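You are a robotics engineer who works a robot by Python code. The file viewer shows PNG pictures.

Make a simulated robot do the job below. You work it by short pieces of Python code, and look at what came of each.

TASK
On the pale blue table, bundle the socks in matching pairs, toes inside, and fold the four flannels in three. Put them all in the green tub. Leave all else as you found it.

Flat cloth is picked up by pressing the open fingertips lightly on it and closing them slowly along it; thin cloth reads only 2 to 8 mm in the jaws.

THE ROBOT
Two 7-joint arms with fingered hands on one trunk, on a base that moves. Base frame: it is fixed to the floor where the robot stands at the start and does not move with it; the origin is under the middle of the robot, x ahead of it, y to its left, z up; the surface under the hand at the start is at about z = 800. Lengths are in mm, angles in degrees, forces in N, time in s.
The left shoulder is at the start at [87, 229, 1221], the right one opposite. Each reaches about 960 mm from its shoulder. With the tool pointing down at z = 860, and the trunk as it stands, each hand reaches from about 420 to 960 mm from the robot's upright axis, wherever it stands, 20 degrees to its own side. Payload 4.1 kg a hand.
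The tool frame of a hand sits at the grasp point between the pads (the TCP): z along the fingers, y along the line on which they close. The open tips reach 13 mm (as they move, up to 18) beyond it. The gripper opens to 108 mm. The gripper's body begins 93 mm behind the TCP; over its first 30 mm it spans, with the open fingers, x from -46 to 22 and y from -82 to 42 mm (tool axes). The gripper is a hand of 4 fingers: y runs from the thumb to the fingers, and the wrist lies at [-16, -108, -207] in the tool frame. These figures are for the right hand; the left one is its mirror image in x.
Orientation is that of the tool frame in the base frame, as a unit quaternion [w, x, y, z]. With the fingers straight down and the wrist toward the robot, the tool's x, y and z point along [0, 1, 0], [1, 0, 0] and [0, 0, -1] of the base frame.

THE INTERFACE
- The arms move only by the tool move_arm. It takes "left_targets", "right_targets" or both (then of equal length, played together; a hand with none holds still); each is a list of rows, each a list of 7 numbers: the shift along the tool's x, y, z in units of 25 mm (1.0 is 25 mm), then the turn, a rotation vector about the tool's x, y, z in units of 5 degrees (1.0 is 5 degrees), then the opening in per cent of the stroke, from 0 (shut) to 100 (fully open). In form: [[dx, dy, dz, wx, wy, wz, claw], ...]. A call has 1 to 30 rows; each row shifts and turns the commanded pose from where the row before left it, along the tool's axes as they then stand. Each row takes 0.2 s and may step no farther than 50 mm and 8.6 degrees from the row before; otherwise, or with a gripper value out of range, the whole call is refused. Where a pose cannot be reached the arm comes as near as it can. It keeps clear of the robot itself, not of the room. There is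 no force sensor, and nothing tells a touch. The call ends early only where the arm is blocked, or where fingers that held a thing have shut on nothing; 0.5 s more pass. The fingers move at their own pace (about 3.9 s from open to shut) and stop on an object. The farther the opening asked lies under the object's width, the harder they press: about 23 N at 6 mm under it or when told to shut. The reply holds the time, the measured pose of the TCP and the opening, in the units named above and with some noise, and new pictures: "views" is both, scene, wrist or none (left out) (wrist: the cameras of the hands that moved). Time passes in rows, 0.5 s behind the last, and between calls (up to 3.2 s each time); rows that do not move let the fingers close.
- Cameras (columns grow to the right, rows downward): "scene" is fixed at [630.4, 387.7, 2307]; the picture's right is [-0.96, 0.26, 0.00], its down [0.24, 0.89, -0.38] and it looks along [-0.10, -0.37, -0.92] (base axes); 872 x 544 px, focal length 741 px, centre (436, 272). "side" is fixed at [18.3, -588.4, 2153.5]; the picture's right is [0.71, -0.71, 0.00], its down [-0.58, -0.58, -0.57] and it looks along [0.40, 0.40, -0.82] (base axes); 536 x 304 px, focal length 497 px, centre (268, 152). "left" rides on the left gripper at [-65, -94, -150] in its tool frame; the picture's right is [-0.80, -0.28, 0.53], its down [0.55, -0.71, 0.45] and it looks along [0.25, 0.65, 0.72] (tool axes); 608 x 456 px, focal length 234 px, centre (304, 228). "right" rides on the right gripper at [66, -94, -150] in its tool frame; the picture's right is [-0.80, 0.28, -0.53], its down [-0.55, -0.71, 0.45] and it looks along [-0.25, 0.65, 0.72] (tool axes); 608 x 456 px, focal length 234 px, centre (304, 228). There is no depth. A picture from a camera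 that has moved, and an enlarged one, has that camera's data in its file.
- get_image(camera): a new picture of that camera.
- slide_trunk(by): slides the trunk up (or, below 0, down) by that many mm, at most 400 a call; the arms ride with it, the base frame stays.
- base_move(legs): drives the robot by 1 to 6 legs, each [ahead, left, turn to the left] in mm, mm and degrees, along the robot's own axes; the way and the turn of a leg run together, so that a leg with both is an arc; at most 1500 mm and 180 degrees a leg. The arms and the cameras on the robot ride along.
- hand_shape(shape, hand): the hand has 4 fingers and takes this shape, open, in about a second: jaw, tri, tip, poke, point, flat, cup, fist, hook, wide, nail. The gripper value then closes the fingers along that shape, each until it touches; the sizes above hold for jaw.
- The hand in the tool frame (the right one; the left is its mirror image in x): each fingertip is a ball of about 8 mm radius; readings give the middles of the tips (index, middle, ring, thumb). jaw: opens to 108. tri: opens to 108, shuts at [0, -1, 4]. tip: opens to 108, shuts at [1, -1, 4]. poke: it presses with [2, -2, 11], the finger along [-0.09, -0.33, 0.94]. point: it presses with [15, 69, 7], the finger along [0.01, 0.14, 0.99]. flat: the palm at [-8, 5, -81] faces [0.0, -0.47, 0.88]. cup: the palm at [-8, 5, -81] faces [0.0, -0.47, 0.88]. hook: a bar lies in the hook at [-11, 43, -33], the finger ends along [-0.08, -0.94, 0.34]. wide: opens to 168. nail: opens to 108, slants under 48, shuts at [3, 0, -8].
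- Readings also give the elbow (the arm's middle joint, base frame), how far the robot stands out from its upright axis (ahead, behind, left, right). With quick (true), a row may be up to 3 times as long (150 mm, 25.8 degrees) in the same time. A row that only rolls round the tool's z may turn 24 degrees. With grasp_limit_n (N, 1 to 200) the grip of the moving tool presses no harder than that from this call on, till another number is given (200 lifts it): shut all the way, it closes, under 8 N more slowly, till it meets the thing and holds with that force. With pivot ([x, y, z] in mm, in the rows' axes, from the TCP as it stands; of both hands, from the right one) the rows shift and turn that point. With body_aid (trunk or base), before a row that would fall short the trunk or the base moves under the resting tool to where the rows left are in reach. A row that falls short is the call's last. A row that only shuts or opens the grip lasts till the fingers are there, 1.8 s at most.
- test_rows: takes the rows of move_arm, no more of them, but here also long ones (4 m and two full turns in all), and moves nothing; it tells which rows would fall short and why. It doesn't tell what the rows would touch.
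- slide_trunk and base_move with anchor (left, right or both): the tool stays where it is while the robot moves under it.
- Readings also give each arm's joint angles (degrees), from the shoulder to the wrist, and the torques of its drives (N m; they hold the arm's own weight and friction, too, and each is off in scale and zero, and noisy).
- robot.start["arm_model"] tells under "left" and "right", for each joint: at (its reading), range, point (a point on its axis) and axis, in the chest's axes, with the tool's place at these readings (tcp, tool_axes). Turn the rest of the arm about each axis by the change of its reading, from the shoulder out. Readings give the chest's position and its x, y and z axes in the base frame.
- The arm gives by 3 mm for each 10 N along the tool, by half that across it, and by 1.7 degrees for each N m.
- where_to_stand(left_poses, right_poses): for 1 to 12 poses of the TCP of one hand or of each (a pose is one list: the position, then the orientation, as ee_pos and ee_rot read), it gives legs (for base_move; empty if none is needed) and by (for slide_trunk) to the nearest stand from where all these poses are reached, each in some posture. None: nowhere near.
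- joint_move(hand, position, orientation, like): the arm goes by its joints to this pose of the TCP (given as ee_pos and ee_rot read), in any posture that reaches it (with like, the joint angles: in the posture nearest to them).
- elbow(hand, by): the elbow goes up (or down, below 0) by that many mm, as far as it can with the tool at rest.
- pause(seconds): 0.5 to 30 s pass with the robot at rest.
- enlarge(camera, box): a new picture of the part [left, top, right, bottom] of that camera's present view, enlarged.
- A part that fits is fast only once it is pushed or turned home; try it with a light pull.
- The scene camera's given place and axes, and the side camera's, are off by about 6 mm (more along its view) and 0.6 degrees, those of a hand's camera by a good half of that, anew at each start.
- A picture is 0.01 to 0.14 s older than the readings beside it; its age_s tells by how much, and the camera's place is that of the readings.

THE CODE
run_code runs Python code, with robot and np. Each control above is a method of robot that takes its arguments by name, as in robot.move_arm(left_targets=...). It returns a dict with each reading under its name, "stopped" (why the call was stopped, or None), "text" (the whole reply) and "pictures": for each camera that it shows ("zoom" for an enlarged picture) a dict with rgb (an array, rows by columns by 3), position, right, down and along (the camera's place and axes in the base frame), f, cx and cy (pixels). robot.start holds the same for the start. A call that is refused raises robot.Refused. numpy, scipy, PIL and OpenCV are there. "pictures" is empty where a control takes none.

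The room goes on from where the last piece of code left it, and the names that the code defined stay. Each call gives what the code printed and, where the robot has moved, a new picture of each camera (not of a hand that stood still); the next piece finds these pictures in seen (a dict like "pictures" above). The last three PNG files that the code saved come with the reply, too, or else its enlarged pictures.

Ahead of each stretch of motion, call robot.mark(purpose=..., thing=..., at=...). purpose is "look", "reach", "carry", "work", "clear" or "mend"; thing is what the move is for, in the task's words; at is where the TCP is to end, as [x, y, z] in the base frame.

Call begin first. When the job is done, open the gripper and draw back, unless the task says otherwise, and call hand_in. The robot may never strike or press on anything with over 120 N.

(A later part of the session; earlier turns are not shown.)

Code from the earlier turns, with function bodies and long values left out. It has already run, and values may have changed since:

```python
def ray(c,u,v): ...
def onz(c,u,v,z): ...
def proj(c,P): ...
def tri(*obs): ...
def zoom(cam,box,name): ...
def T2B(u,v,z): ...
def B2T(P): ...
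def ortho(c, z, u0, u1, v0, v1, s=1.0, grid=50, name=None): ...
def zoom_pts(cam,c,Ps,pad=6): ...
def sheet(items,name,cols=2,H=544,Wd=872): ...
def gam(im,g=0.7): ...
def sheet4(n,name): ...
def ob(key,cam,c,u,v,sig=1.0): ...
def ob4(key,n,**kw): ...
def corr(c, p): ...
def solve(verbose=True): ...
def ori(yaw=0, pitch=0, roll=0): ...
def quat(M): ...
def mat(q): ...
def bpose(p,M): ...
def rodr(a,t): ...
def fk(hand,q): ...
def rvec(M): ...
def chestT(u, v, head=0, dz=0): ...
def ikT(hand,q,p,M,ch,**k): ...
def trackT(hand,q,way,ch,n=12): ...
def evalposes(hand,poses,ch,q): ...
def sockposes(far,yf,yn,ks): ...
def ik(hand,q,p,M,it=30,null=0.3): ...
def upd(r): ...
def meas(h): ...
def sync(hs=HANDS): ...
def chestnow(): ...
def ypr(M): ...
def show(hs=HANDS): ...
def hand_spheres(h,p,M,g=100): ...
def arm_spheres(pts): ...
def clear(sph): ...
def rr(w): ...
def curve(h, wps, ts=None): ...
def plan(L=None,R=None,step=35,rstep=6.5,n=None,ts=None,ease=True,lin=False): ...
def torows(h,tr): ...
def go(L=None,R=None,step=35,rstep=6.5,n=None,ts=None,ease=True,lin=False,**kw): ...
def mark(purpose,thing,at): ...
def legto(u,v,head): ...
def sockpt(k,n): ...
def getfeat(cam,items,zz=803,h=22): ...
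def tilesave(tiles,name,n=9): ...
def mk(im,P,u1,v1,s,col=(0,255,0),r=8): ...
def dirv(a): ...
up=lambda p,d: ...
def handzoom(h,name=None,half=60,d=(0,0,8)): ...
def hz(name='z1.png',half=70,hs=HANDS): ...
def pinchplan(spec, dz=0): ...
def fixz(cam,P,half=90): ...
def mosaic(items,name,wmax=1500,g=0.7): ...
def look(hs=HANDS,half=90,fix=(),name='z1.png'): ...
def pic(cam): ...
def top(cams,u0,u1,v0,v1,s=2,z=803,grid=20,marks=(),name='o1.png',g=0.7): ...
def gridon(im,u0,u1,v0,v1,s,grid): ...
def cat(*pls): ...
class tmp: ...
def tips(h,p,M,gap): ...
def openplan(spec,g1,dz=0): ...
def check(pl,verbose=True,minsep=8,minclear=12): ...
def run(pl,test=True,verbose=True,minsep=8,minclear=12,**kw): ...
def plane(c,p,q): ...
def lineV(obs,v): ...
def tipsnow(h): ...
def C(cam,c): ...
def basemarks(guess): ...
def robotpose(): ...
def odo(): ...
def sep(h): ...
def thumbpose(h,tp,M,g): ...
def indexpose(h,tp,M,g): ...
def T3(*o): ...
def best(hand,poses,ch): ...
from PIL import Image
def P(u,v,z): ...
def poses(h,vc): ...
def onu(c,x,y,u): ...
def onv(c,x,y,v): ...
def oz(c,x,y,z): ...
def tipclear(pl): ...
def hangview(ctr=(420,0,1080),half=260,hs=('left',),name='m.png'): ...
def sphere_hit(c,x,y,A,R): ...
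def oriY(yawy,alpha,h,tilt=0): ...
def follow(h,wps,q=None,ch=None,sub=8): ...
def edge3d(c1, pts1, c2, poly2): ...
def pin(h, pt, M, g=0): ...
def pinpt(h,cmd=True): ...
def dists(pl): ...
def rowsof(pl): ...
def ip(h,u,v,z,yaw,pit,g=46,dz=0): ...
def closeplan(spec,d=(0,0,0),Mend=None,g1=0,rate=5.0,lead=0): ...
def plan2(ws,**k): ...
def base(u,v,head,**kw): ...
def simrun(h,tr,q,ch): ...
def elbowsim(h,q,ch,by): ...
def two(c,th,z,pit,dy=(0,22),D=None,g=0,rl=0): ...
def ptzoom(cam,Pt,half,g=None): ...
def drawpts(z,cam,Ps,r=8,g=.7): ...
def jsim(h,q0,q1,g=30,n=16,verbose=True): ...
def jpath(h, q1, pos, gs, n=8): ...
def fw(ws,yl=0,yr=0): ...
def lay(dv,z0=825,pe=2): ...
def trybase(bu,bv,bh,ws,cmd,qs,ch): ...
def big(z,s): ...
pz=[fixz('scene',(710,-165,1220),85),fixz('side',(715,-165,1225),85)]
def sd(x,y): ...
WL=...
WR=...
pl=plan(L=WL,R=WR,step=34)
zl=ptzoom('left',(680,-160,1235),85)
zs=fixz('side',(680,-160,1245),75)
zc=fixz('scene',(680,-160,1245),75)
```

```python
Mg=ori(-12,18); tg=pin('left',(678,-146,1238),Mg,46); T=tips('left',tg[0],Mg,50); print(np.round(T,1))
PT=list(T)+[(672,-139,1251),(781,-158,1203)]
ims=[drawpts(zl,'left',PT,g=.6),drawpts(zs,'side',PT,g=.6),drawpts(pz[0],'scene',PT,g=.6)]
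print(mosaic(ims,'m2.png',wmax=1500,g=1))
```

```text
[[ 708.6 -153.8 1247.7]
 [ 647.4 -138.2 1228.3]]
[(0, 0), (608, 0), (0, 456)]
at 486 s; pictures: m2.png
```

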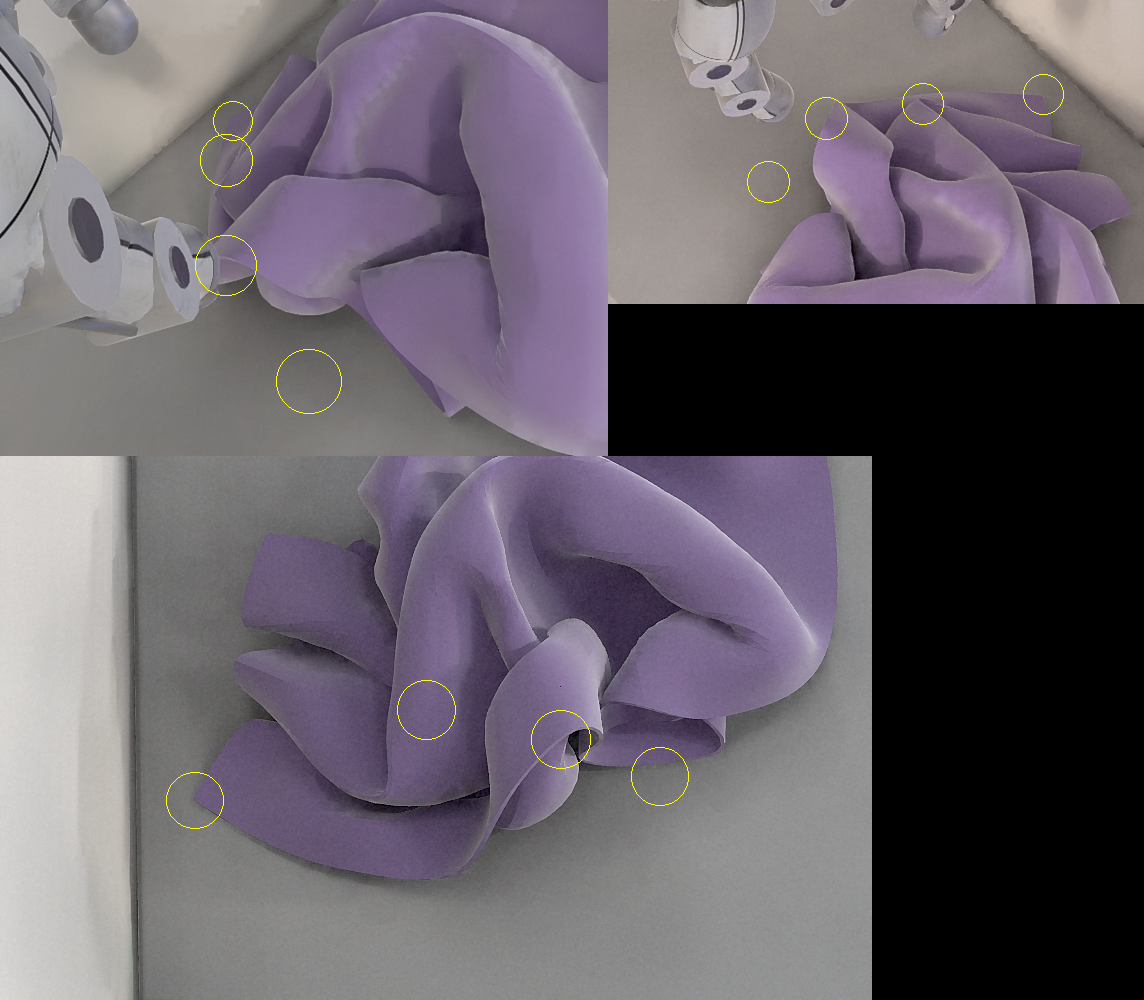

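```python
with tmp() as t:
    t.add(plan(L=[pin('left',(675,-151,1268),ori(-12,19),42),pin('left',(677,-152,1237),Mg,42)],step=20))
    t.add(closeplan({'left':'mid'},d=(0,0,-1),rate=6))
pl=t.pl; print(tipclear(pl)); run(pl,grasp_limit_n=10); show(('left',)); print(sep('left'))
zl=handzoom('left',half=70); zs=fixz('side',(680,-160,1245),75)
print(mosaic([zl,zs],'m.png',g=.6))
```

```text
{'left': (20, 'shelf', 4, 1)}
left 13 rows; clearance (61, 'shelf', 4) joint margin 24 err 0 q [44, 69, -37, 115, 29, -86, 75]
arms apart 463 at 4 | every row is in reach 
left at [ 677.2 -150.5 1238.6] ypr [-12.1  17.9  -0.1] err [ 1.   0.2 -0.7] gap 13.3 q [42, 65, -32, 115, 27, -90, 72] elbow [ 459.  204. 1269.]
t 491.2 chest [-120.  -25. 1360.] head -40.3 stopped None
17.5
[(0, 0), (608, 0)]
at 491 s; pictures: scene, left, side, m.png
```

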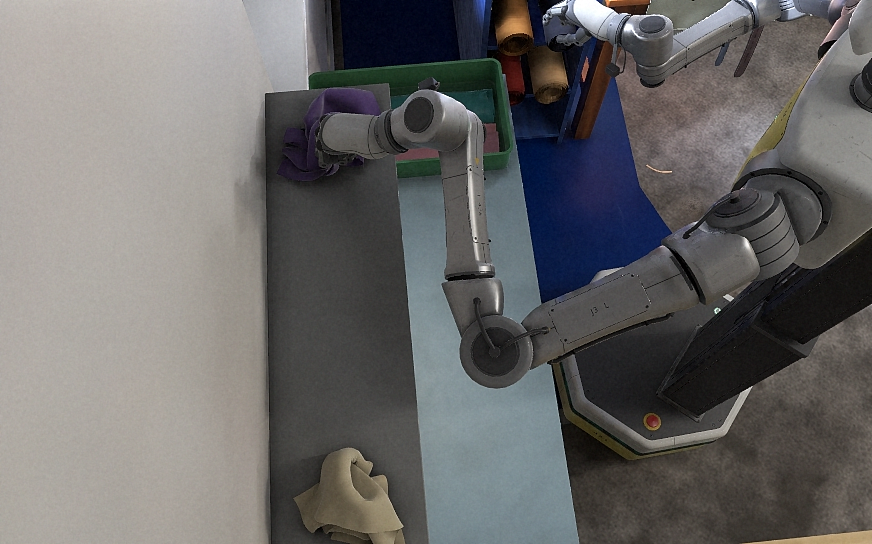

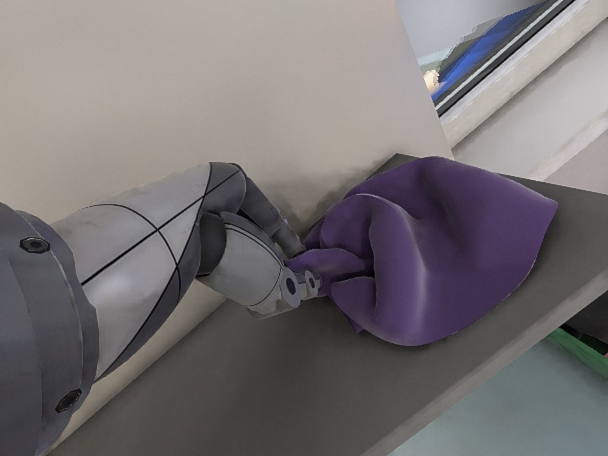

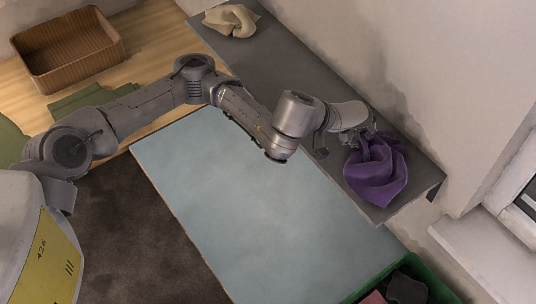

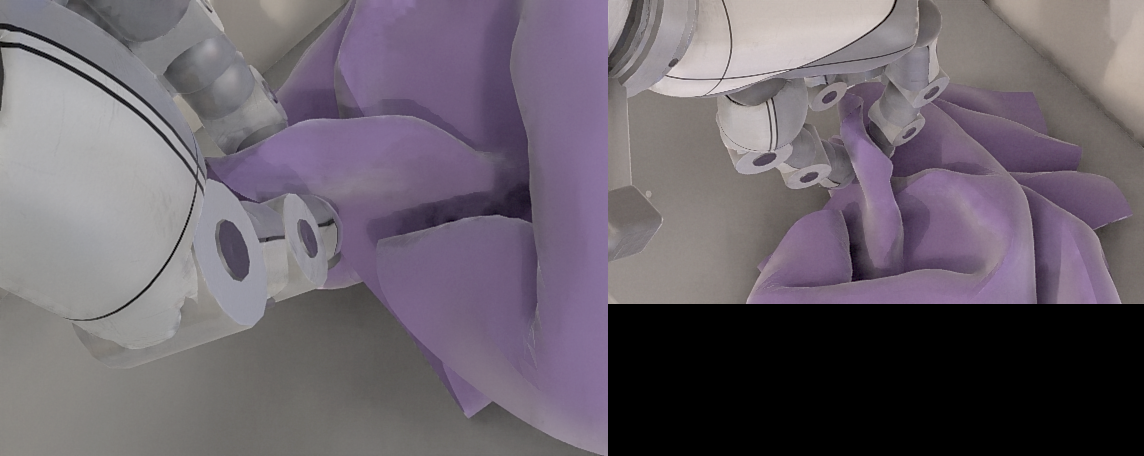

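```python
WL=[pin('left',(674,-157,1295),ori(-14,20)),pin('left',(645,-190,1405),ori(-22,26)),pin('left',(560,-265,1475),ori(-34,32)),pin('left',(478,-335,1480),ori(-44,34))]
follow('left',[w[:2] for w in WL])
pl=plan(L=WL,step=32); mark('carry','purple flannel',(430,115,1480)); run(pl); show(('left',)); print(sep('left'))
cs=hangview(ctr=(478,-335,1310),half=220,hs=('left','right'))
```

```text
[ 673. -156. 1298.] margin 26 err 0 q [51, 73, -40, 117, 35, -86, 75] elbow [ 455.  220. 1344.] wrist [ 510.  -98. 1456.] 72 shelf
[ 644. -188. 1408.] margin 25 err 0 q [67, 78, -46, 119, 42, -83, 73] elbow [ 456.  213. 1416.] wrist [ 476. -103. 1547.] 99 wall
[ 559. -263. 1478.] margin 20 err 0 q [82, 75, -53, 124, 45, -82, 75] elbow [ 459.  172. 1462.] wrist [ 401. -137. 1596.] 139 wall
[ 477. -333. 1483.] margin 17 err 0 q [90, 69, -60, 127, 44, -80, 80] elbow [ 462.  123. 1485.] wrist [ 341. -178. 1594.] 221 shelf
left 15 rows; clearance (77, 'shelf', 0) joint margin 18 err 0 q [78, 58, -41, 126, 39, -92, 69]
arms apart 455 at 14 | every row is in reach 
left at [ 479.3 -332.2 1482.3] ypr [-44.   34.1   0. ] err [ 1.9  0.6 -0.6] gap 13.1 q [74, 52, -35, 126, 36, -97, 64] elbow [ 487.   45. 1376.]
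t 495.4 chest [-120.  -26. 1362.] head -40.3 stopped None
15.8
[(0, 0), (872, 0), (0, 544), (608, 544)]
at 496 s; pictures: scene, left, side, m.png
```

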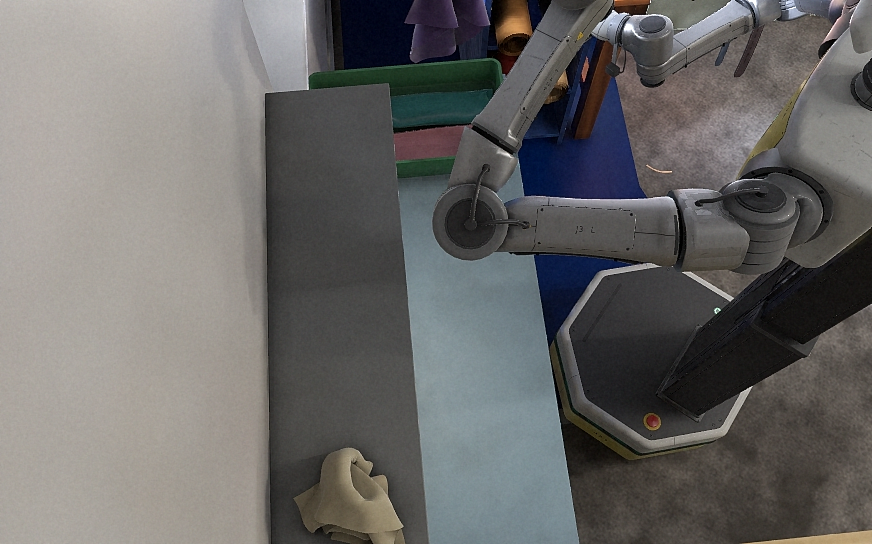

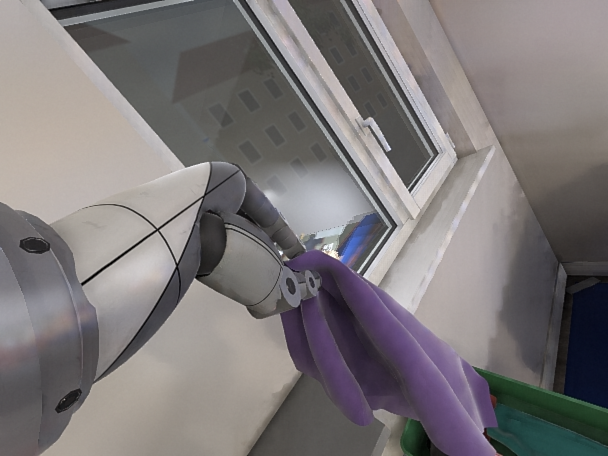

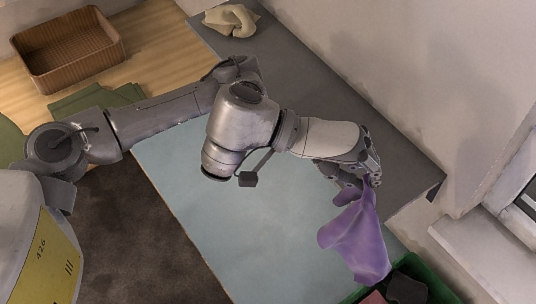

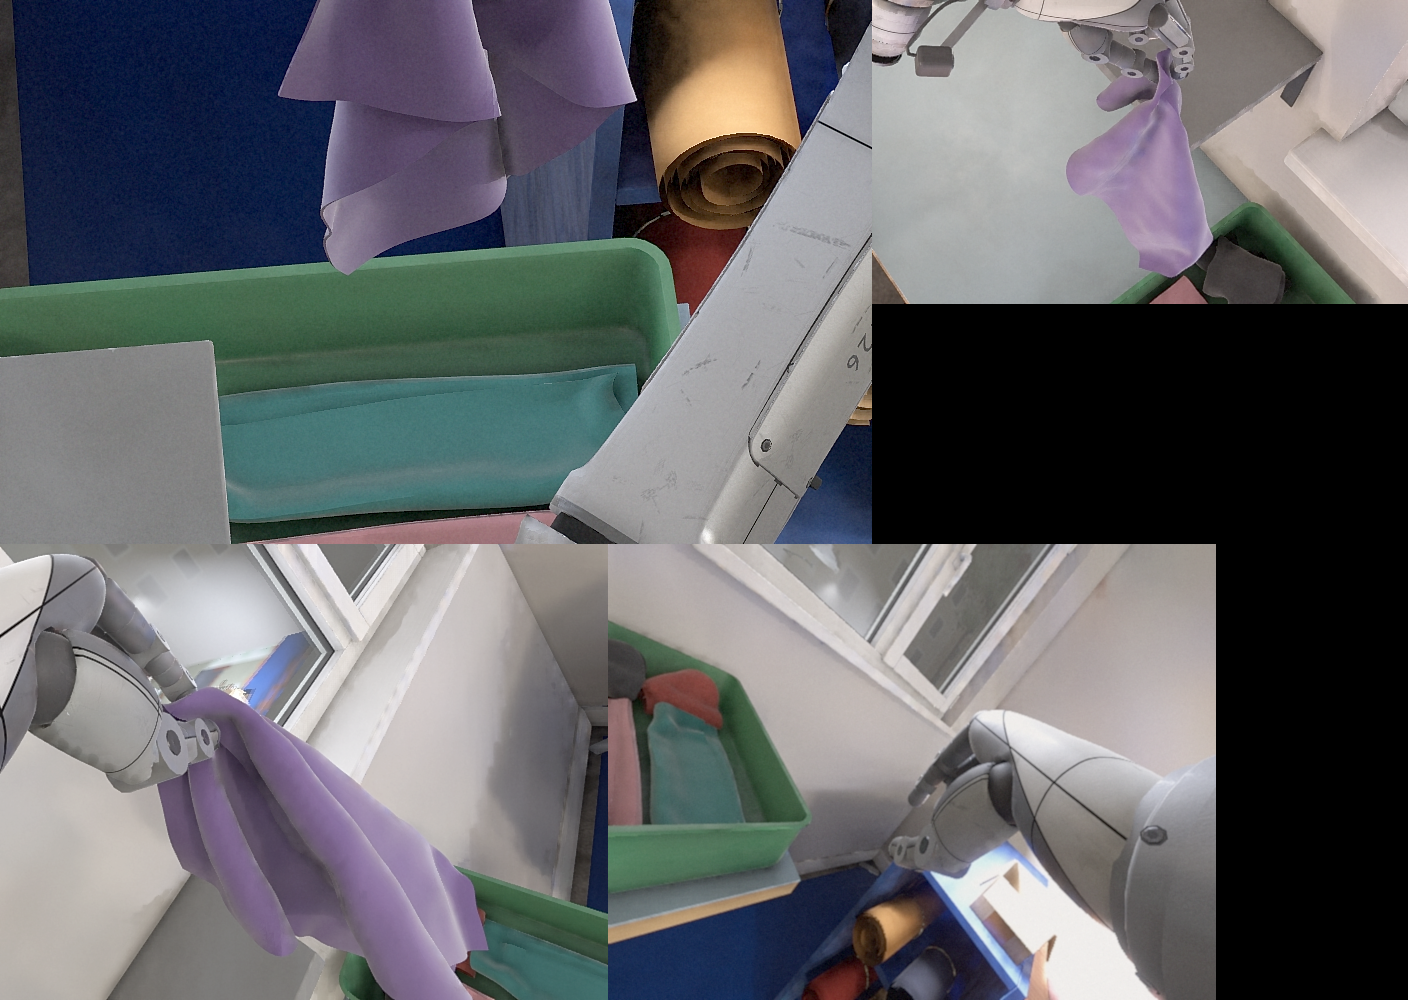

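```python
base(-215,-34,0); print(sep('left'))
pp=pinpt('left'); print(pp)
cs=hangview(ctr=(pp[0],pp[1],1310),half=220,hs=('left','right'))
```

```text
left at [ 434.8  121.2 1482. ] ypr [-3.7 34.1 -0. ] err [0. 0. 0.] gap 13.1 q [75, 51, -35, 126, 36, -98, 64] elbow [ 200.  408. 1380.]
right at [ 384.6 -229.8  997.4] ypr [-3.6 33.9 -0. ] err [0. 0. 0.] gap 30.1 q [21, 46, -60, 116, -32, -68, 89] elbow [ 1.000e+00 -5.210e+02  1.103e+03]
t 501.9 chest [-216.  -28. 1361.] head -0.1 stopped None
15.8
[ 436.68253905  120.0022115  1479.10291844]
[(0, 0), (872, 0), (0, 544), (608, 544)]
at 502 s; pictures: scene, right, left, side, m.png
```

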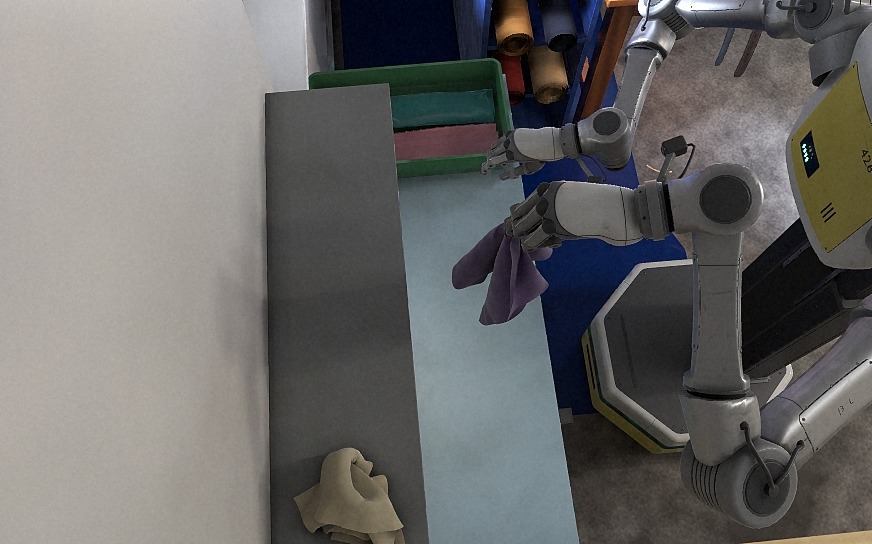

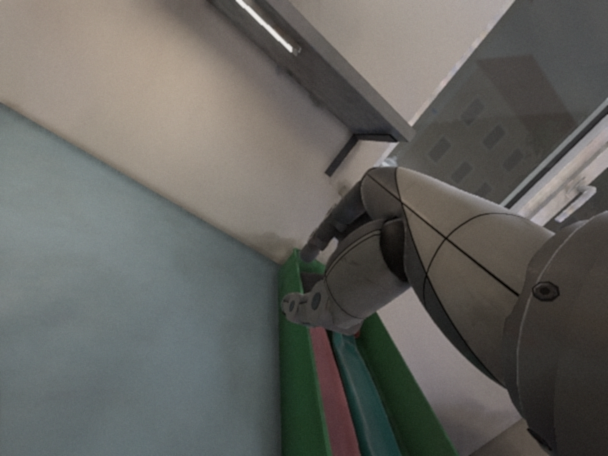

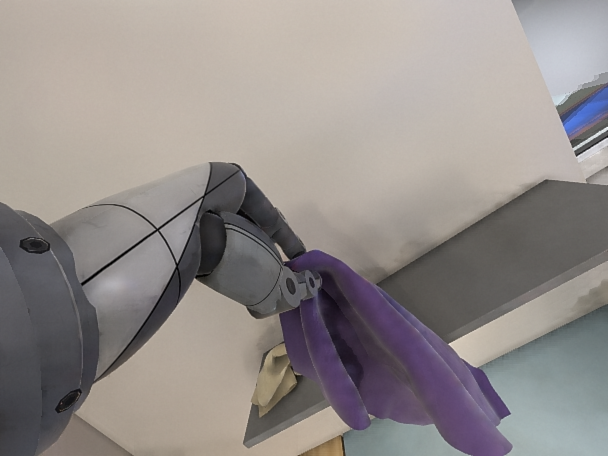

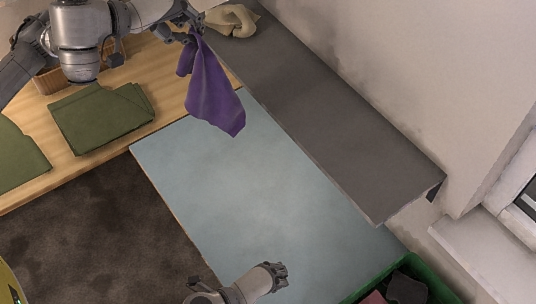

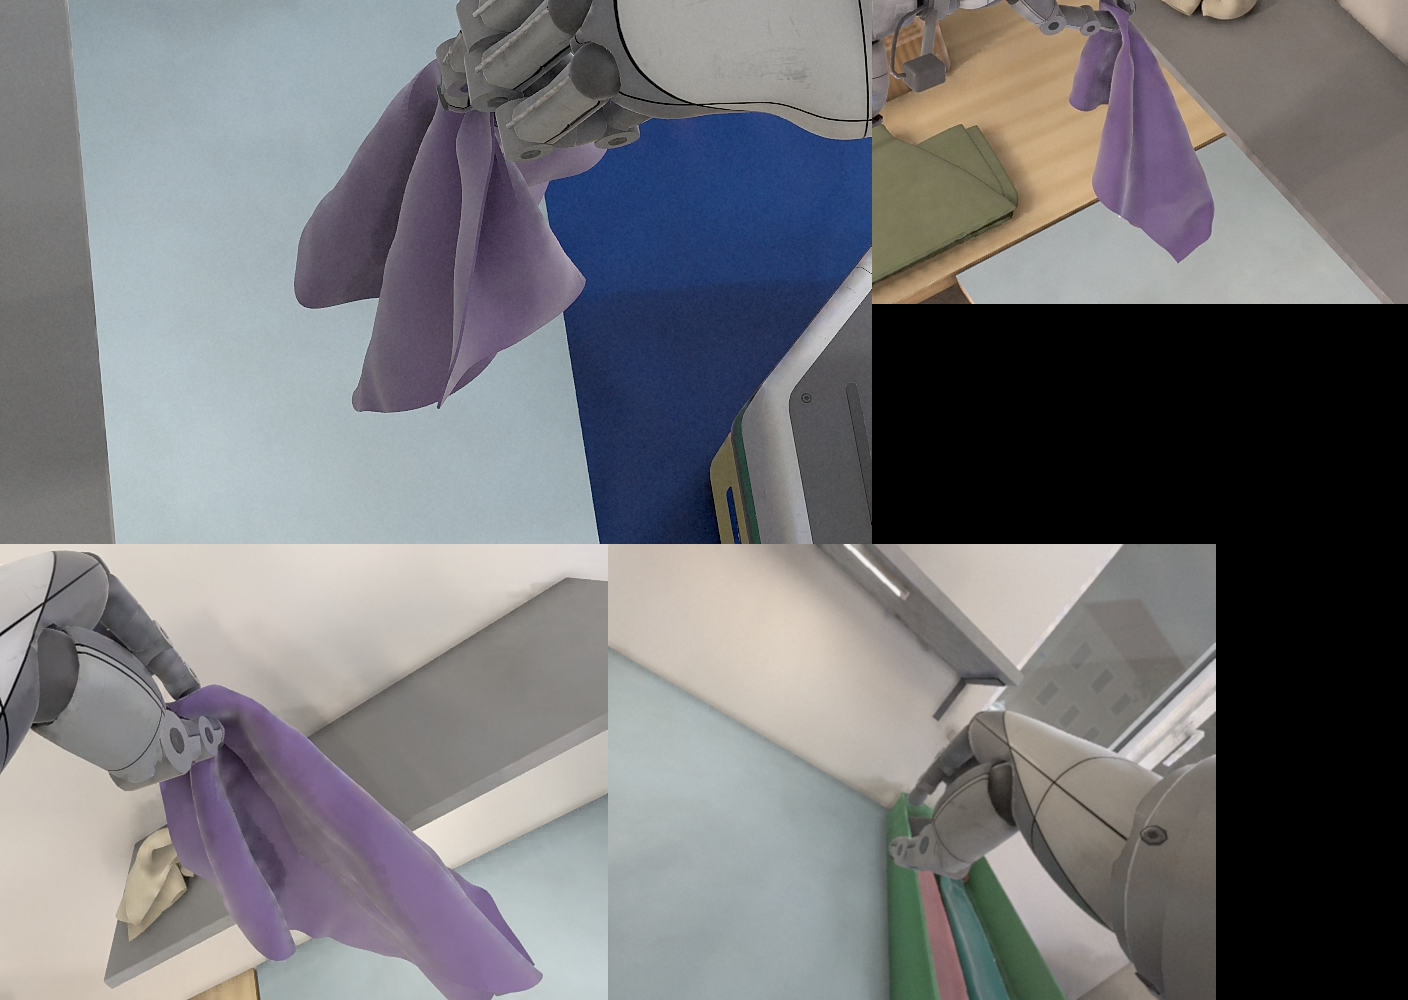

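```python
z1=fixz('side',(440,60,1200),130); z2=ptzoom('left',(440,70,1180),130); z3=fixz('scene',(440,100,1230),130)
print(mosaic([big(z1,1.5),z2,z3],'m.png',g=.6,wmax=1500)); c1,c2,c3=C('side',z1),C('left',z2),C('scene',z3)
```

```text
[(0, 0), (804, 0), (0, 456)]
at 506 s; pictures: m.png
```

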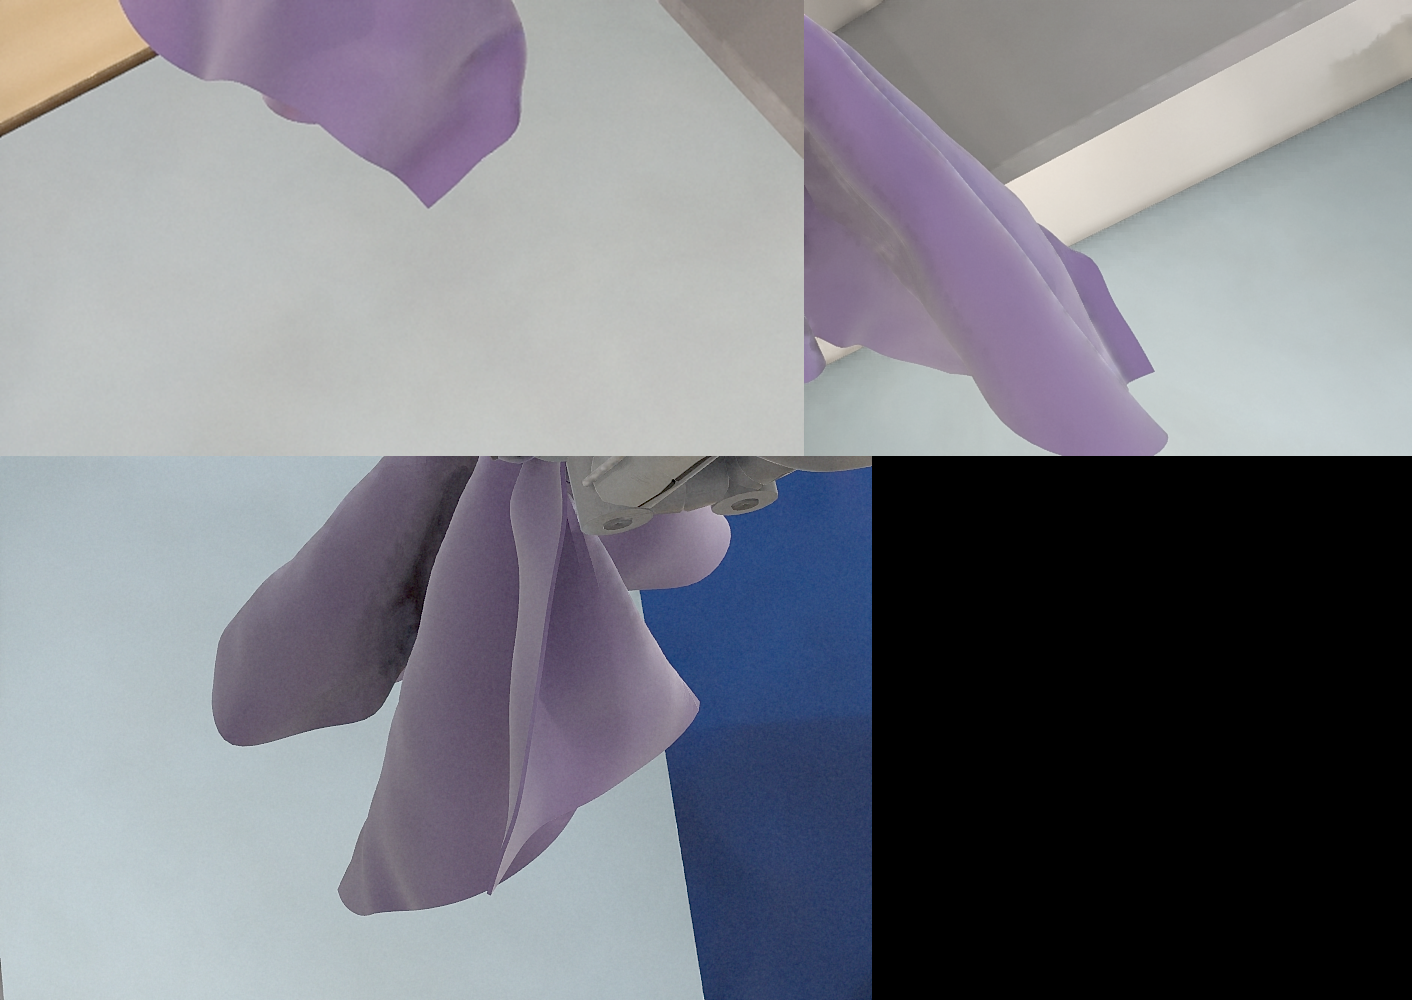

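```python
cor=T3((c1,429/1.5,208/1.5),(c2,350,372)); print(cor)
print('edge A',edge3d(c1,[(x/1.5,y/1.5) for x,y in[(450,187),(480,158),(510,137),(521,105)]],c2,[(350,372),(322,325),(305,290),(295,265),(270,245),(240,225)]))
print('edge B',edge3d(c1,[(x/1.5,y/1.5) for x,y in[(415,191),(400,175),(385,165)]],c2,[(350,372),(324,383),(290,396),(250,410)]))
a=np.array(cor[0]); print(drawpts.__name__); Image.fromarray(drawpts(z3,'scene',[a],r=4,g=.6)).save('a.png')
Image.fromarray(drawpts(fixz('scene',pinpt('left'),50),'scene',tipsnow('left'))).save('b.png')
```

```text
(array([ 452.,   61., 1205.]), [1.7, 1.7])
edge A [([459.0, 60.0, 1210.0], 0.1), ([470.0, 58.0, 1220.0], 0.0), ([481.0, 54.0, 1228.0], 0.0), ([487.0, 56.0, 1239.0], 0.0)]
edge B [([446.0, 61.0, 1217.0], 0.6), ([441.0, 62.0, 1228.0], 0.0), ([436.0, 61.0, 1238.0], 0.0)]
drawpts
at 507 s; pictures: a.png, b.png
```

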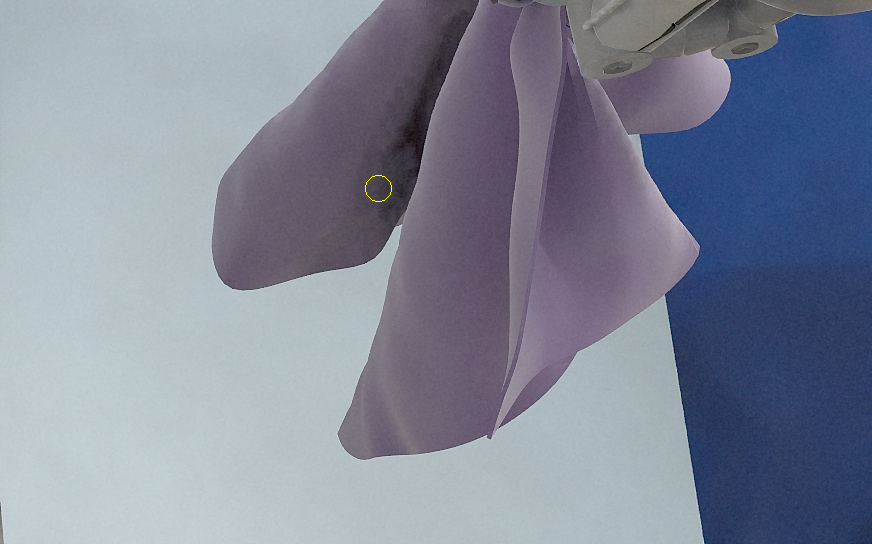

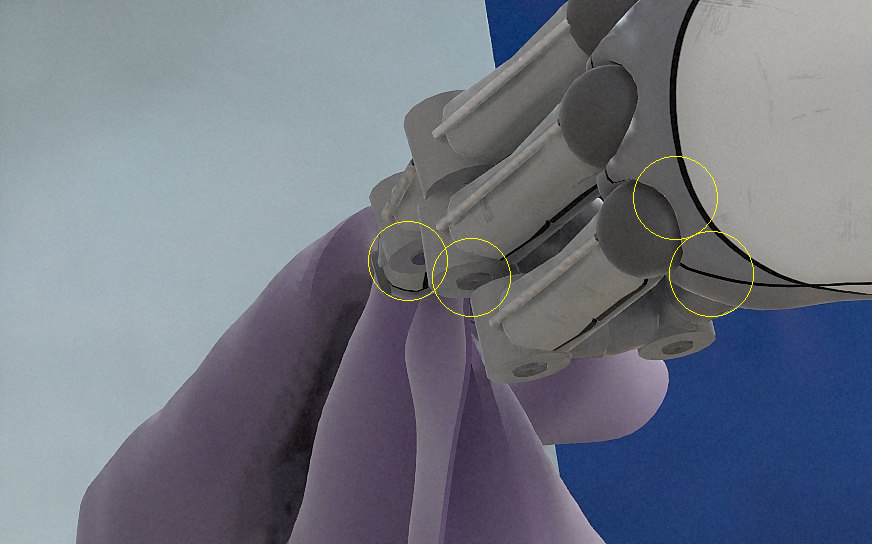

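```python
for yw,pt in((10,(400,-70,1120)),(20,(400,-70,1120)),(20,(380,-100,1150)),(0,(380,-100,1150))):
    print('yaw',yw,pt)
    WR=[pin('right',(395,-170,1030),oriY(0,55,'right',20),30),pin('right',(400,-120,1060),oriY(yw/2,110,'right',8),30),pin('right',pt,oriY(yw,165,'right'),30),pin('right',np.array(pt)+[0,10,60],oriY(yw,165,'right'),30)]
    follow('right',[w[:2] for w in WR])
print('left')
for pit in(20,34):
    follow('left',[pin('left',(445,50,1470),ori(-38,pit))[:2],pin('left',(450,-25,1460),ori(-74,pit))[:2]])
```

```text
yaw 10 (400, -70, 1120)
[ 394. -173. 1032.] margin 27 err 0 q [18, 50, -46, 106, 0, -6, 100] elbow [ -19. -546. 1119.] wrist [ 257. -352. 1094.] 154 tubN
[ 400. -123. 1058.] margin 41 err 0 q [28, 38, -61, 80, 30, 46, 112] elbow [  49. -473. 1093.] wrist [ 322. -320.  958.] 19 tubN
[ 400.  -71. 1117.] margin 40 err 0 q [30, 17, -63, 74, 54, 70, 127] elbow [  67. -341. 1045.] wrist [ 300. -127.  912.] 12 tubN
[ 400.  -61. 1177.] margin 41 err 0 q [32, 21, -62, 86, 61, 64, 119] elbow [  80. -365. 1060.] wrist [ 300. -117.  972.] 66 table
yaw 20 (400, -70, 1120)
[ 394. -173. 1032.] margin 27 err 0 q [18, 50, -46, 106, 0, -6, 100] elbow [ -19. -546. 1119.] wrist [ 257. -352. 1094.] 154 tubN
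[ 401. -123. 1058.] margin 41 err 0 q [33, 39, -67, 75, 31, 52, 116] elbow [  72. -473. 1110.] wrist [ 340. -326.  958.] 18 tubN
[ 400.  -70. 1117.] margin 36 err 0 q [34, 20, -70, 73, 56, 73, 136] elbow [  90. -356. 1065.] wrist [ 311. -143.  912.] 10 tubN
[ 400.  -60. 1177.] margin 38 err 0 q [37, 25, -69, 86, 62, 67, 128] elbow [ 105. -383. 1086.] wrist [ 311. -133.  972.] 66 table
yaw 20 (380, -100, 1150)
[ 394. -173. 1032.] margin 27 err 0 q [18, 50, -46, 106, 0, -6, 100] elbow [ -19. -546. 1119.] wrist [ 257. -352. 1094.] 154 tubN
[ 401. -123. 1058.] margin 41 err 0 q [33, 39, -67, 75, 31, 52, 116] elbow [  72. -473. 1110.] wrist [ 340. -326.  958.] 18 tubN
[ 380. -100. 1147.] margin 40 err 0 q [32, 27, -68, 85, 56, 69, 132] elbow [  73. -405. 1070.] wrist [ 291. -173.  942.] 12 tubN
[ 380.  -90. 1207.] margin 41 err 0 q [35, 31, -67, 97, 64, 63, 125] elbow [  90. -426. 1093.] wrist [ 291. -163. 1002.] 96 table
yaw 0 (380, -100, 1150)
[ 394. -173. 1032.] margin 27 err 0 q [18, 50, -46, 106, 0, -6, 100] elbow [ -19. -546. 1119.] wrist [ 257. -352. 1094.] 154 tubN
[ 400. -123. 1058.] margin 41 err 0 q [23, 36, -55, 83, 29, 41, 109] elbow [  25. -468. 1074.] wrist [ 305. -312.  958.] 22 tubN
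[ 380. -101. 1147.] margin 41 err 0 q [22, 18, -53, 86, 52, 63, 116] elbow [  21. -357. 1023.] wrist [ 272. -138.  942.] 20 tubN
[ 380.  -91. 1207.] margin 41 err 0 q [24, 20, -52, 98, 60, 56, 107] elbow [  33. -373. 1033.] wrist [ 272. -128. 1002.] 98 table
left
[ 445.   52. 1473.] margin 19 err 0 q [83, 57, -40, 111, 74, -71, 37] elbow [ 181.  419. 1438.] wrist [ 319.  171. 1631.] 320 wall
[ 451.  -24. 1463.] margin 34 err 0 q [86, 45, -36, 90, 103, -70, -7] elbow [ 221.  353. 1430.] wrist [ 419.  147. 1621.] 308 wall
[ 444.   52. 1473.] margin 18 err 0 q [73, 58, -36, 120, 60, -61, 43] elbow [ 168.  444. 1387.] wrist [ 292.  191. 1584.] 329 shelf
[ 451.  -23. 1463.] margin 26 err 0 q [77, 47, -31, 97, 103, -57, -8] elbow [ 210.  382. 1382.] wrist [ 409.  179. 1574.] 308 shelf
at 507 s; pictures: none, as the robot has not moved
```

```python
WL=[pin('left',(437,70,1476),ori(-28,31)),pin('left',(436,10,1472),ori(-54,28)),pin('left',(435,-38,1468),ori(-74,26))]
WR=[pin('right',(388,-175,1065),oriY(2,55,'right',20),30),pin('right',(386,-120,1120),oriY(9,110,'right',8),30),pin('right',(384,-88,1150),oriY(18,165,'right'),30)]
pl=plan(L=WL,R=WR,step=30,rstep=7.5)
mark('reach','purple flannel',(387,-80,1211)); run(pl); show()
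z1=fixz('side',(400,-70,1230),110); z2=handzoom('right',half=90,d=(0,0,40)); z3=fixz('scene',(400,-70,1230),110); z4=ptzoom('left',(400,-70,1200),110)
print(mosaic([z3,z1,z2,z4],'m.png',g=.6,wmax=1500))
```

```text
left 25 rows; clearance (326, 'shelf', 24) joint margin 18 err 0 q [81, 44, -30, 96, 99, -67, -3]
right 25 rows; clearance (55, 'tubN', 18) joint margin 25 err 0 q [27, 22, -60, 83, 50, 64, 134]
arms apart 378 at 24 | every row is in reach 
left at [ 435.4  -38.1 1471.7] ypr [-73.8  26.2  -0.1] err [-0.3 -1.9  0.6] gap 13.1 q [79, 38, -25, 97, 93, -72, -1] elbow [ 238.  332. 1376.]
right at [ 384.1  -88.2 1147.1] ypr [-162.3  179.7  -15.1] err [-0.1  0.3  0.6] gap 30.1 q [23, 19, -53, 82, 41, 61, 139] elbow [  33. -363. 1030.]
t 513.4 chest [-216.  -27. 1362.] head -0.1 stopped None
[(0, 0), (872, 0), (0, 544), (608, 544)]
at 514 s; pictures: scene, right, left, side, m.png
```

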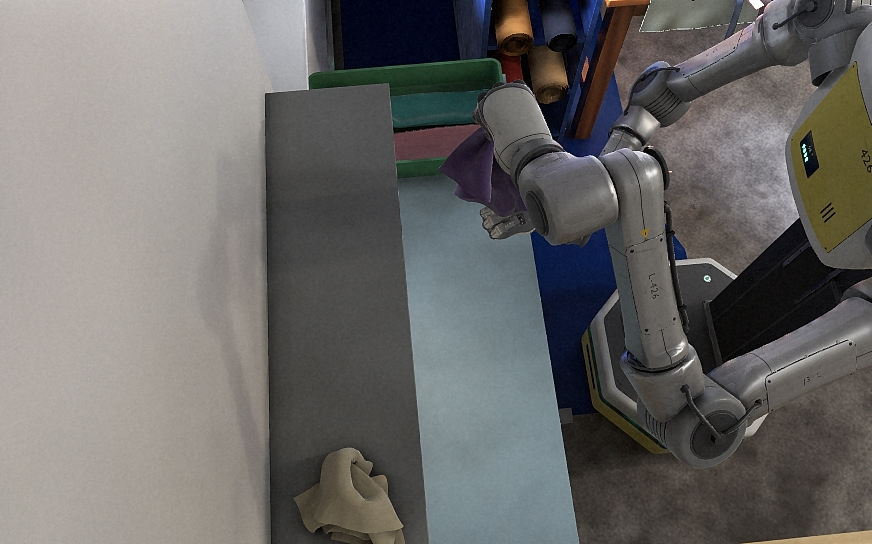

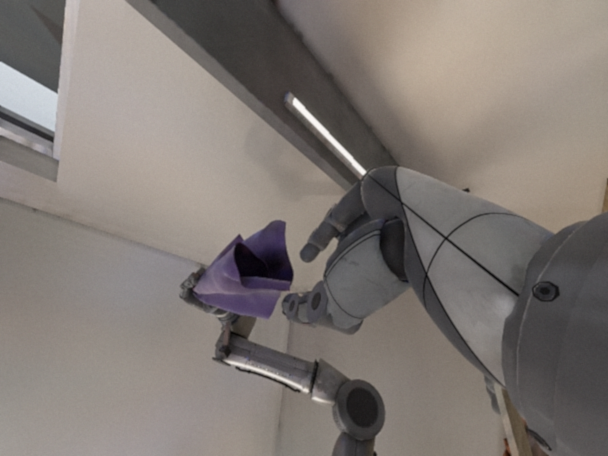

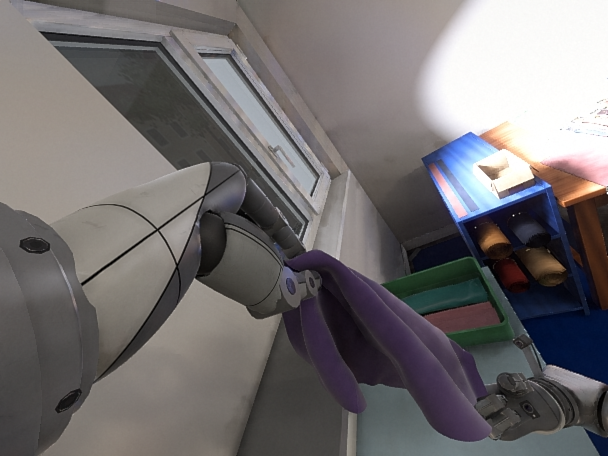

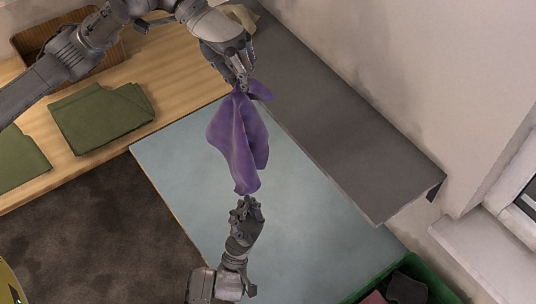

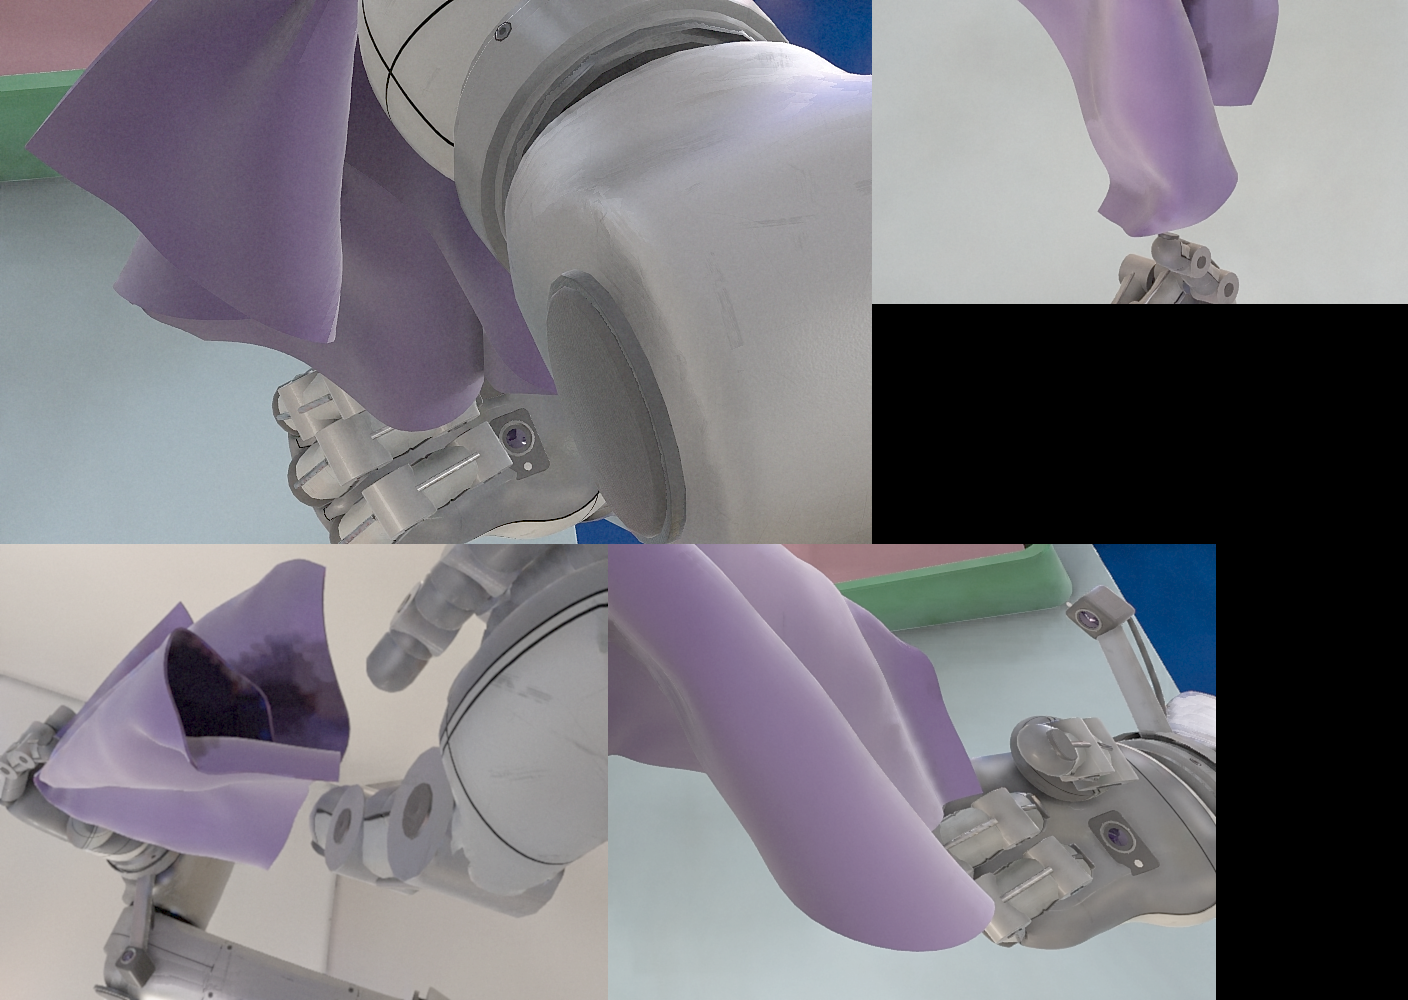

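```python
z1=fixz('side',(392,-80,1205),55); z2=handzoom('right',half=55,d=(0,0,45)); z4=ptzoom('left',(392,-80,1205),55)
print(mosaic([z1,z2,z4],'m.png',g=.6,wmax=1800)); c1,c2,c4=C('side',z1),C('right',z2),C('left',z4)
```

```text
[(0, 0), (536, 0), (1144, 0)]
at 514 s; pictures: m.png
```

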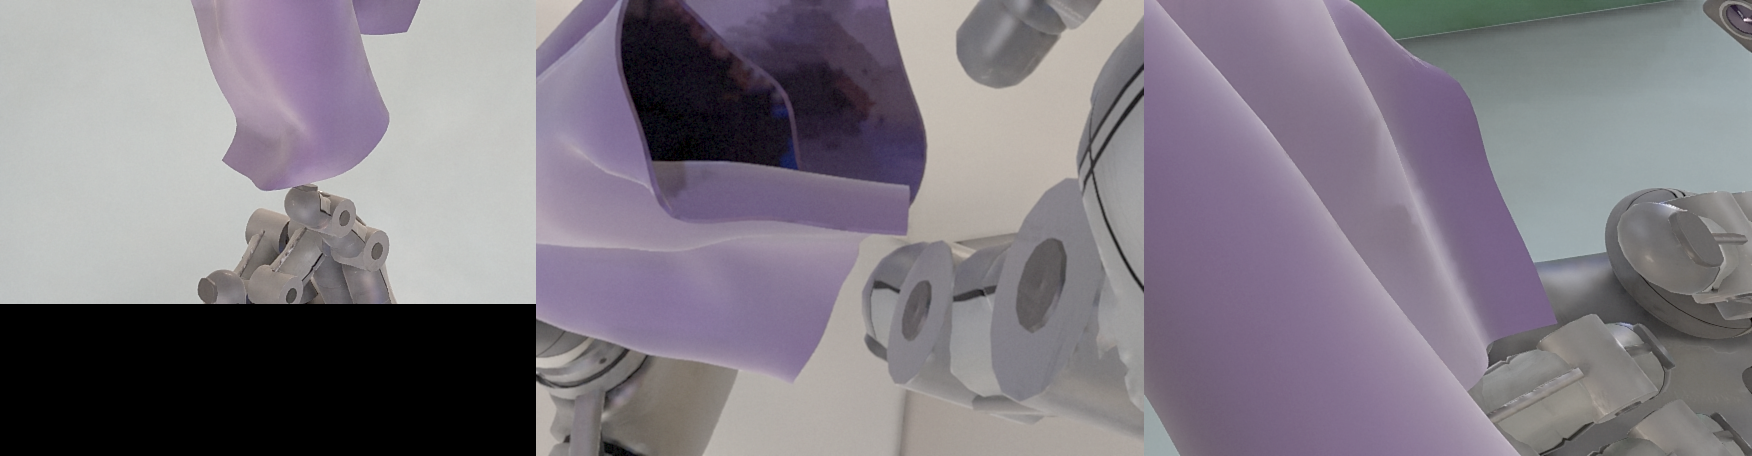

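```python
print(T3((c1,223,160),(c2,371,234)),T3((c4,412,324),(c2,371,234)),T3((c4,412,324),(c1,223,160)))
print('A right-left',edge3d(c2,[(330,231),(280,224),(220,221),(150,218),(118,188)],c4,[(412,324),(380,240),(345,165),(328,105),(305,75),(250,45)]))
print('A right-side',edge3d(c2,[(330,231),(280,224),(220,221),(150,218),(118,188)],c1,[(223,160),(245,177),(258,188),(275,190),(330,178),(370,152),(389,120)]))
print('B right-left',edge3d(c2,[(372,218),(373,200),(373,186)],c4,[(412,324),(380,332),(343,342),(300,354)]))
print('B right-side',edge3d(c2,[(372,218),(373,200),(373,186)],c1,[(223,160),(232,140),(236,120),(228,100)]))
print(tipsnow('right')[[0,3]].round(1))
```

```text
(array([ 382.,  -63., 1188.]), [0.7, 0.7]) (array([ 381.,  -70., 1182.]), [1.8, 1.8]) (array([ 380.,  -66., 1195.]), [0.8, 0.8])
A right-left [([381.0, -71.0, 1191.0], 0.1), ([381.0, -80.0, 1195.0], 0.0), ([381.0, -87.0, 1203.0], 0.0), ([380.0, -97.0, 1211.0], 0.1), ([382.0, -108.0, 1205.0], 0.0)]
A right-side [([382.0, -71.0, 1191.0], 0.0), ([381.0, -79.0, 1196.0], 0.0), ([381.0, -87.0, 1203.0], 0.0), ([380.0, -96.0, 1213.0], 0.0), ([385.0, -101.0, 1217.0], 0.1)]
B right-left [([382.0, -72.0, 1178.0], 0.7), ([385.0, -74.0, 1177.0], 0.0), ([388.0, -72.0, 1179.0], 0.0)]
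B right-side [([387.0, -60.0, 1192.0], 0.0), ([392.0, -56.0, 1196.0], 0.0), ([393.0, -56.0, 1196.0], 1.3)]
[[ 405.2  -79.7 1151.8]
 [ 360.1  -92.9 1148.8]]
at 514 s; pictures: none, as the robot has not moved
```

```python
Mg=oriY(5,168,'right',-6)
pl=plan(R=[pin('right',(385,-72,1175),oriY(9,167,'right',-4),30),pin('right',(387,-70,1206),Mg,30)],step=16)
run(pl); show(('right',)); print(tipsnow('right')[[0,3]].round(1))
z1=fixz('side',(392,-80,1205),55); z2=handzoom('right',half=55,d=(0,0,10)); z4=ptzoom('left',(392,-80,1205),55)
print(mosaic([z1,z2,z4],'m.png',g=.6,wmax=1800)); c1,c2,c4=C('side',z1),C('right',z2),C('left',z4)
```

```text
right 6 rows; clearance (94, 'table', 0) joint margin 34 err 0 q [17, 11, -43, 98, 52, 43, 115]
arms apart 324 at 5 | every row is in reach 
right at [ 385.6  -69.9 1203.8] ypr [-173.7 -173.9  -11.9] err [-1.   0.4  1.3] gap 30.1 q [15, 10, -41, 98, 48, 41, 118] elbow [ -17. -314. 1000.]
t 515.3 chest [-216.  -27. 1362.] head -0.1 stopped None
[[ 408.5  -66.5 1206.2]
 [ 361.5  -69.3 1208.2]]
[(0, 0), (536, 0), (1144, 0)]
at 515 s; pictures: scene, right, side, m.png
```

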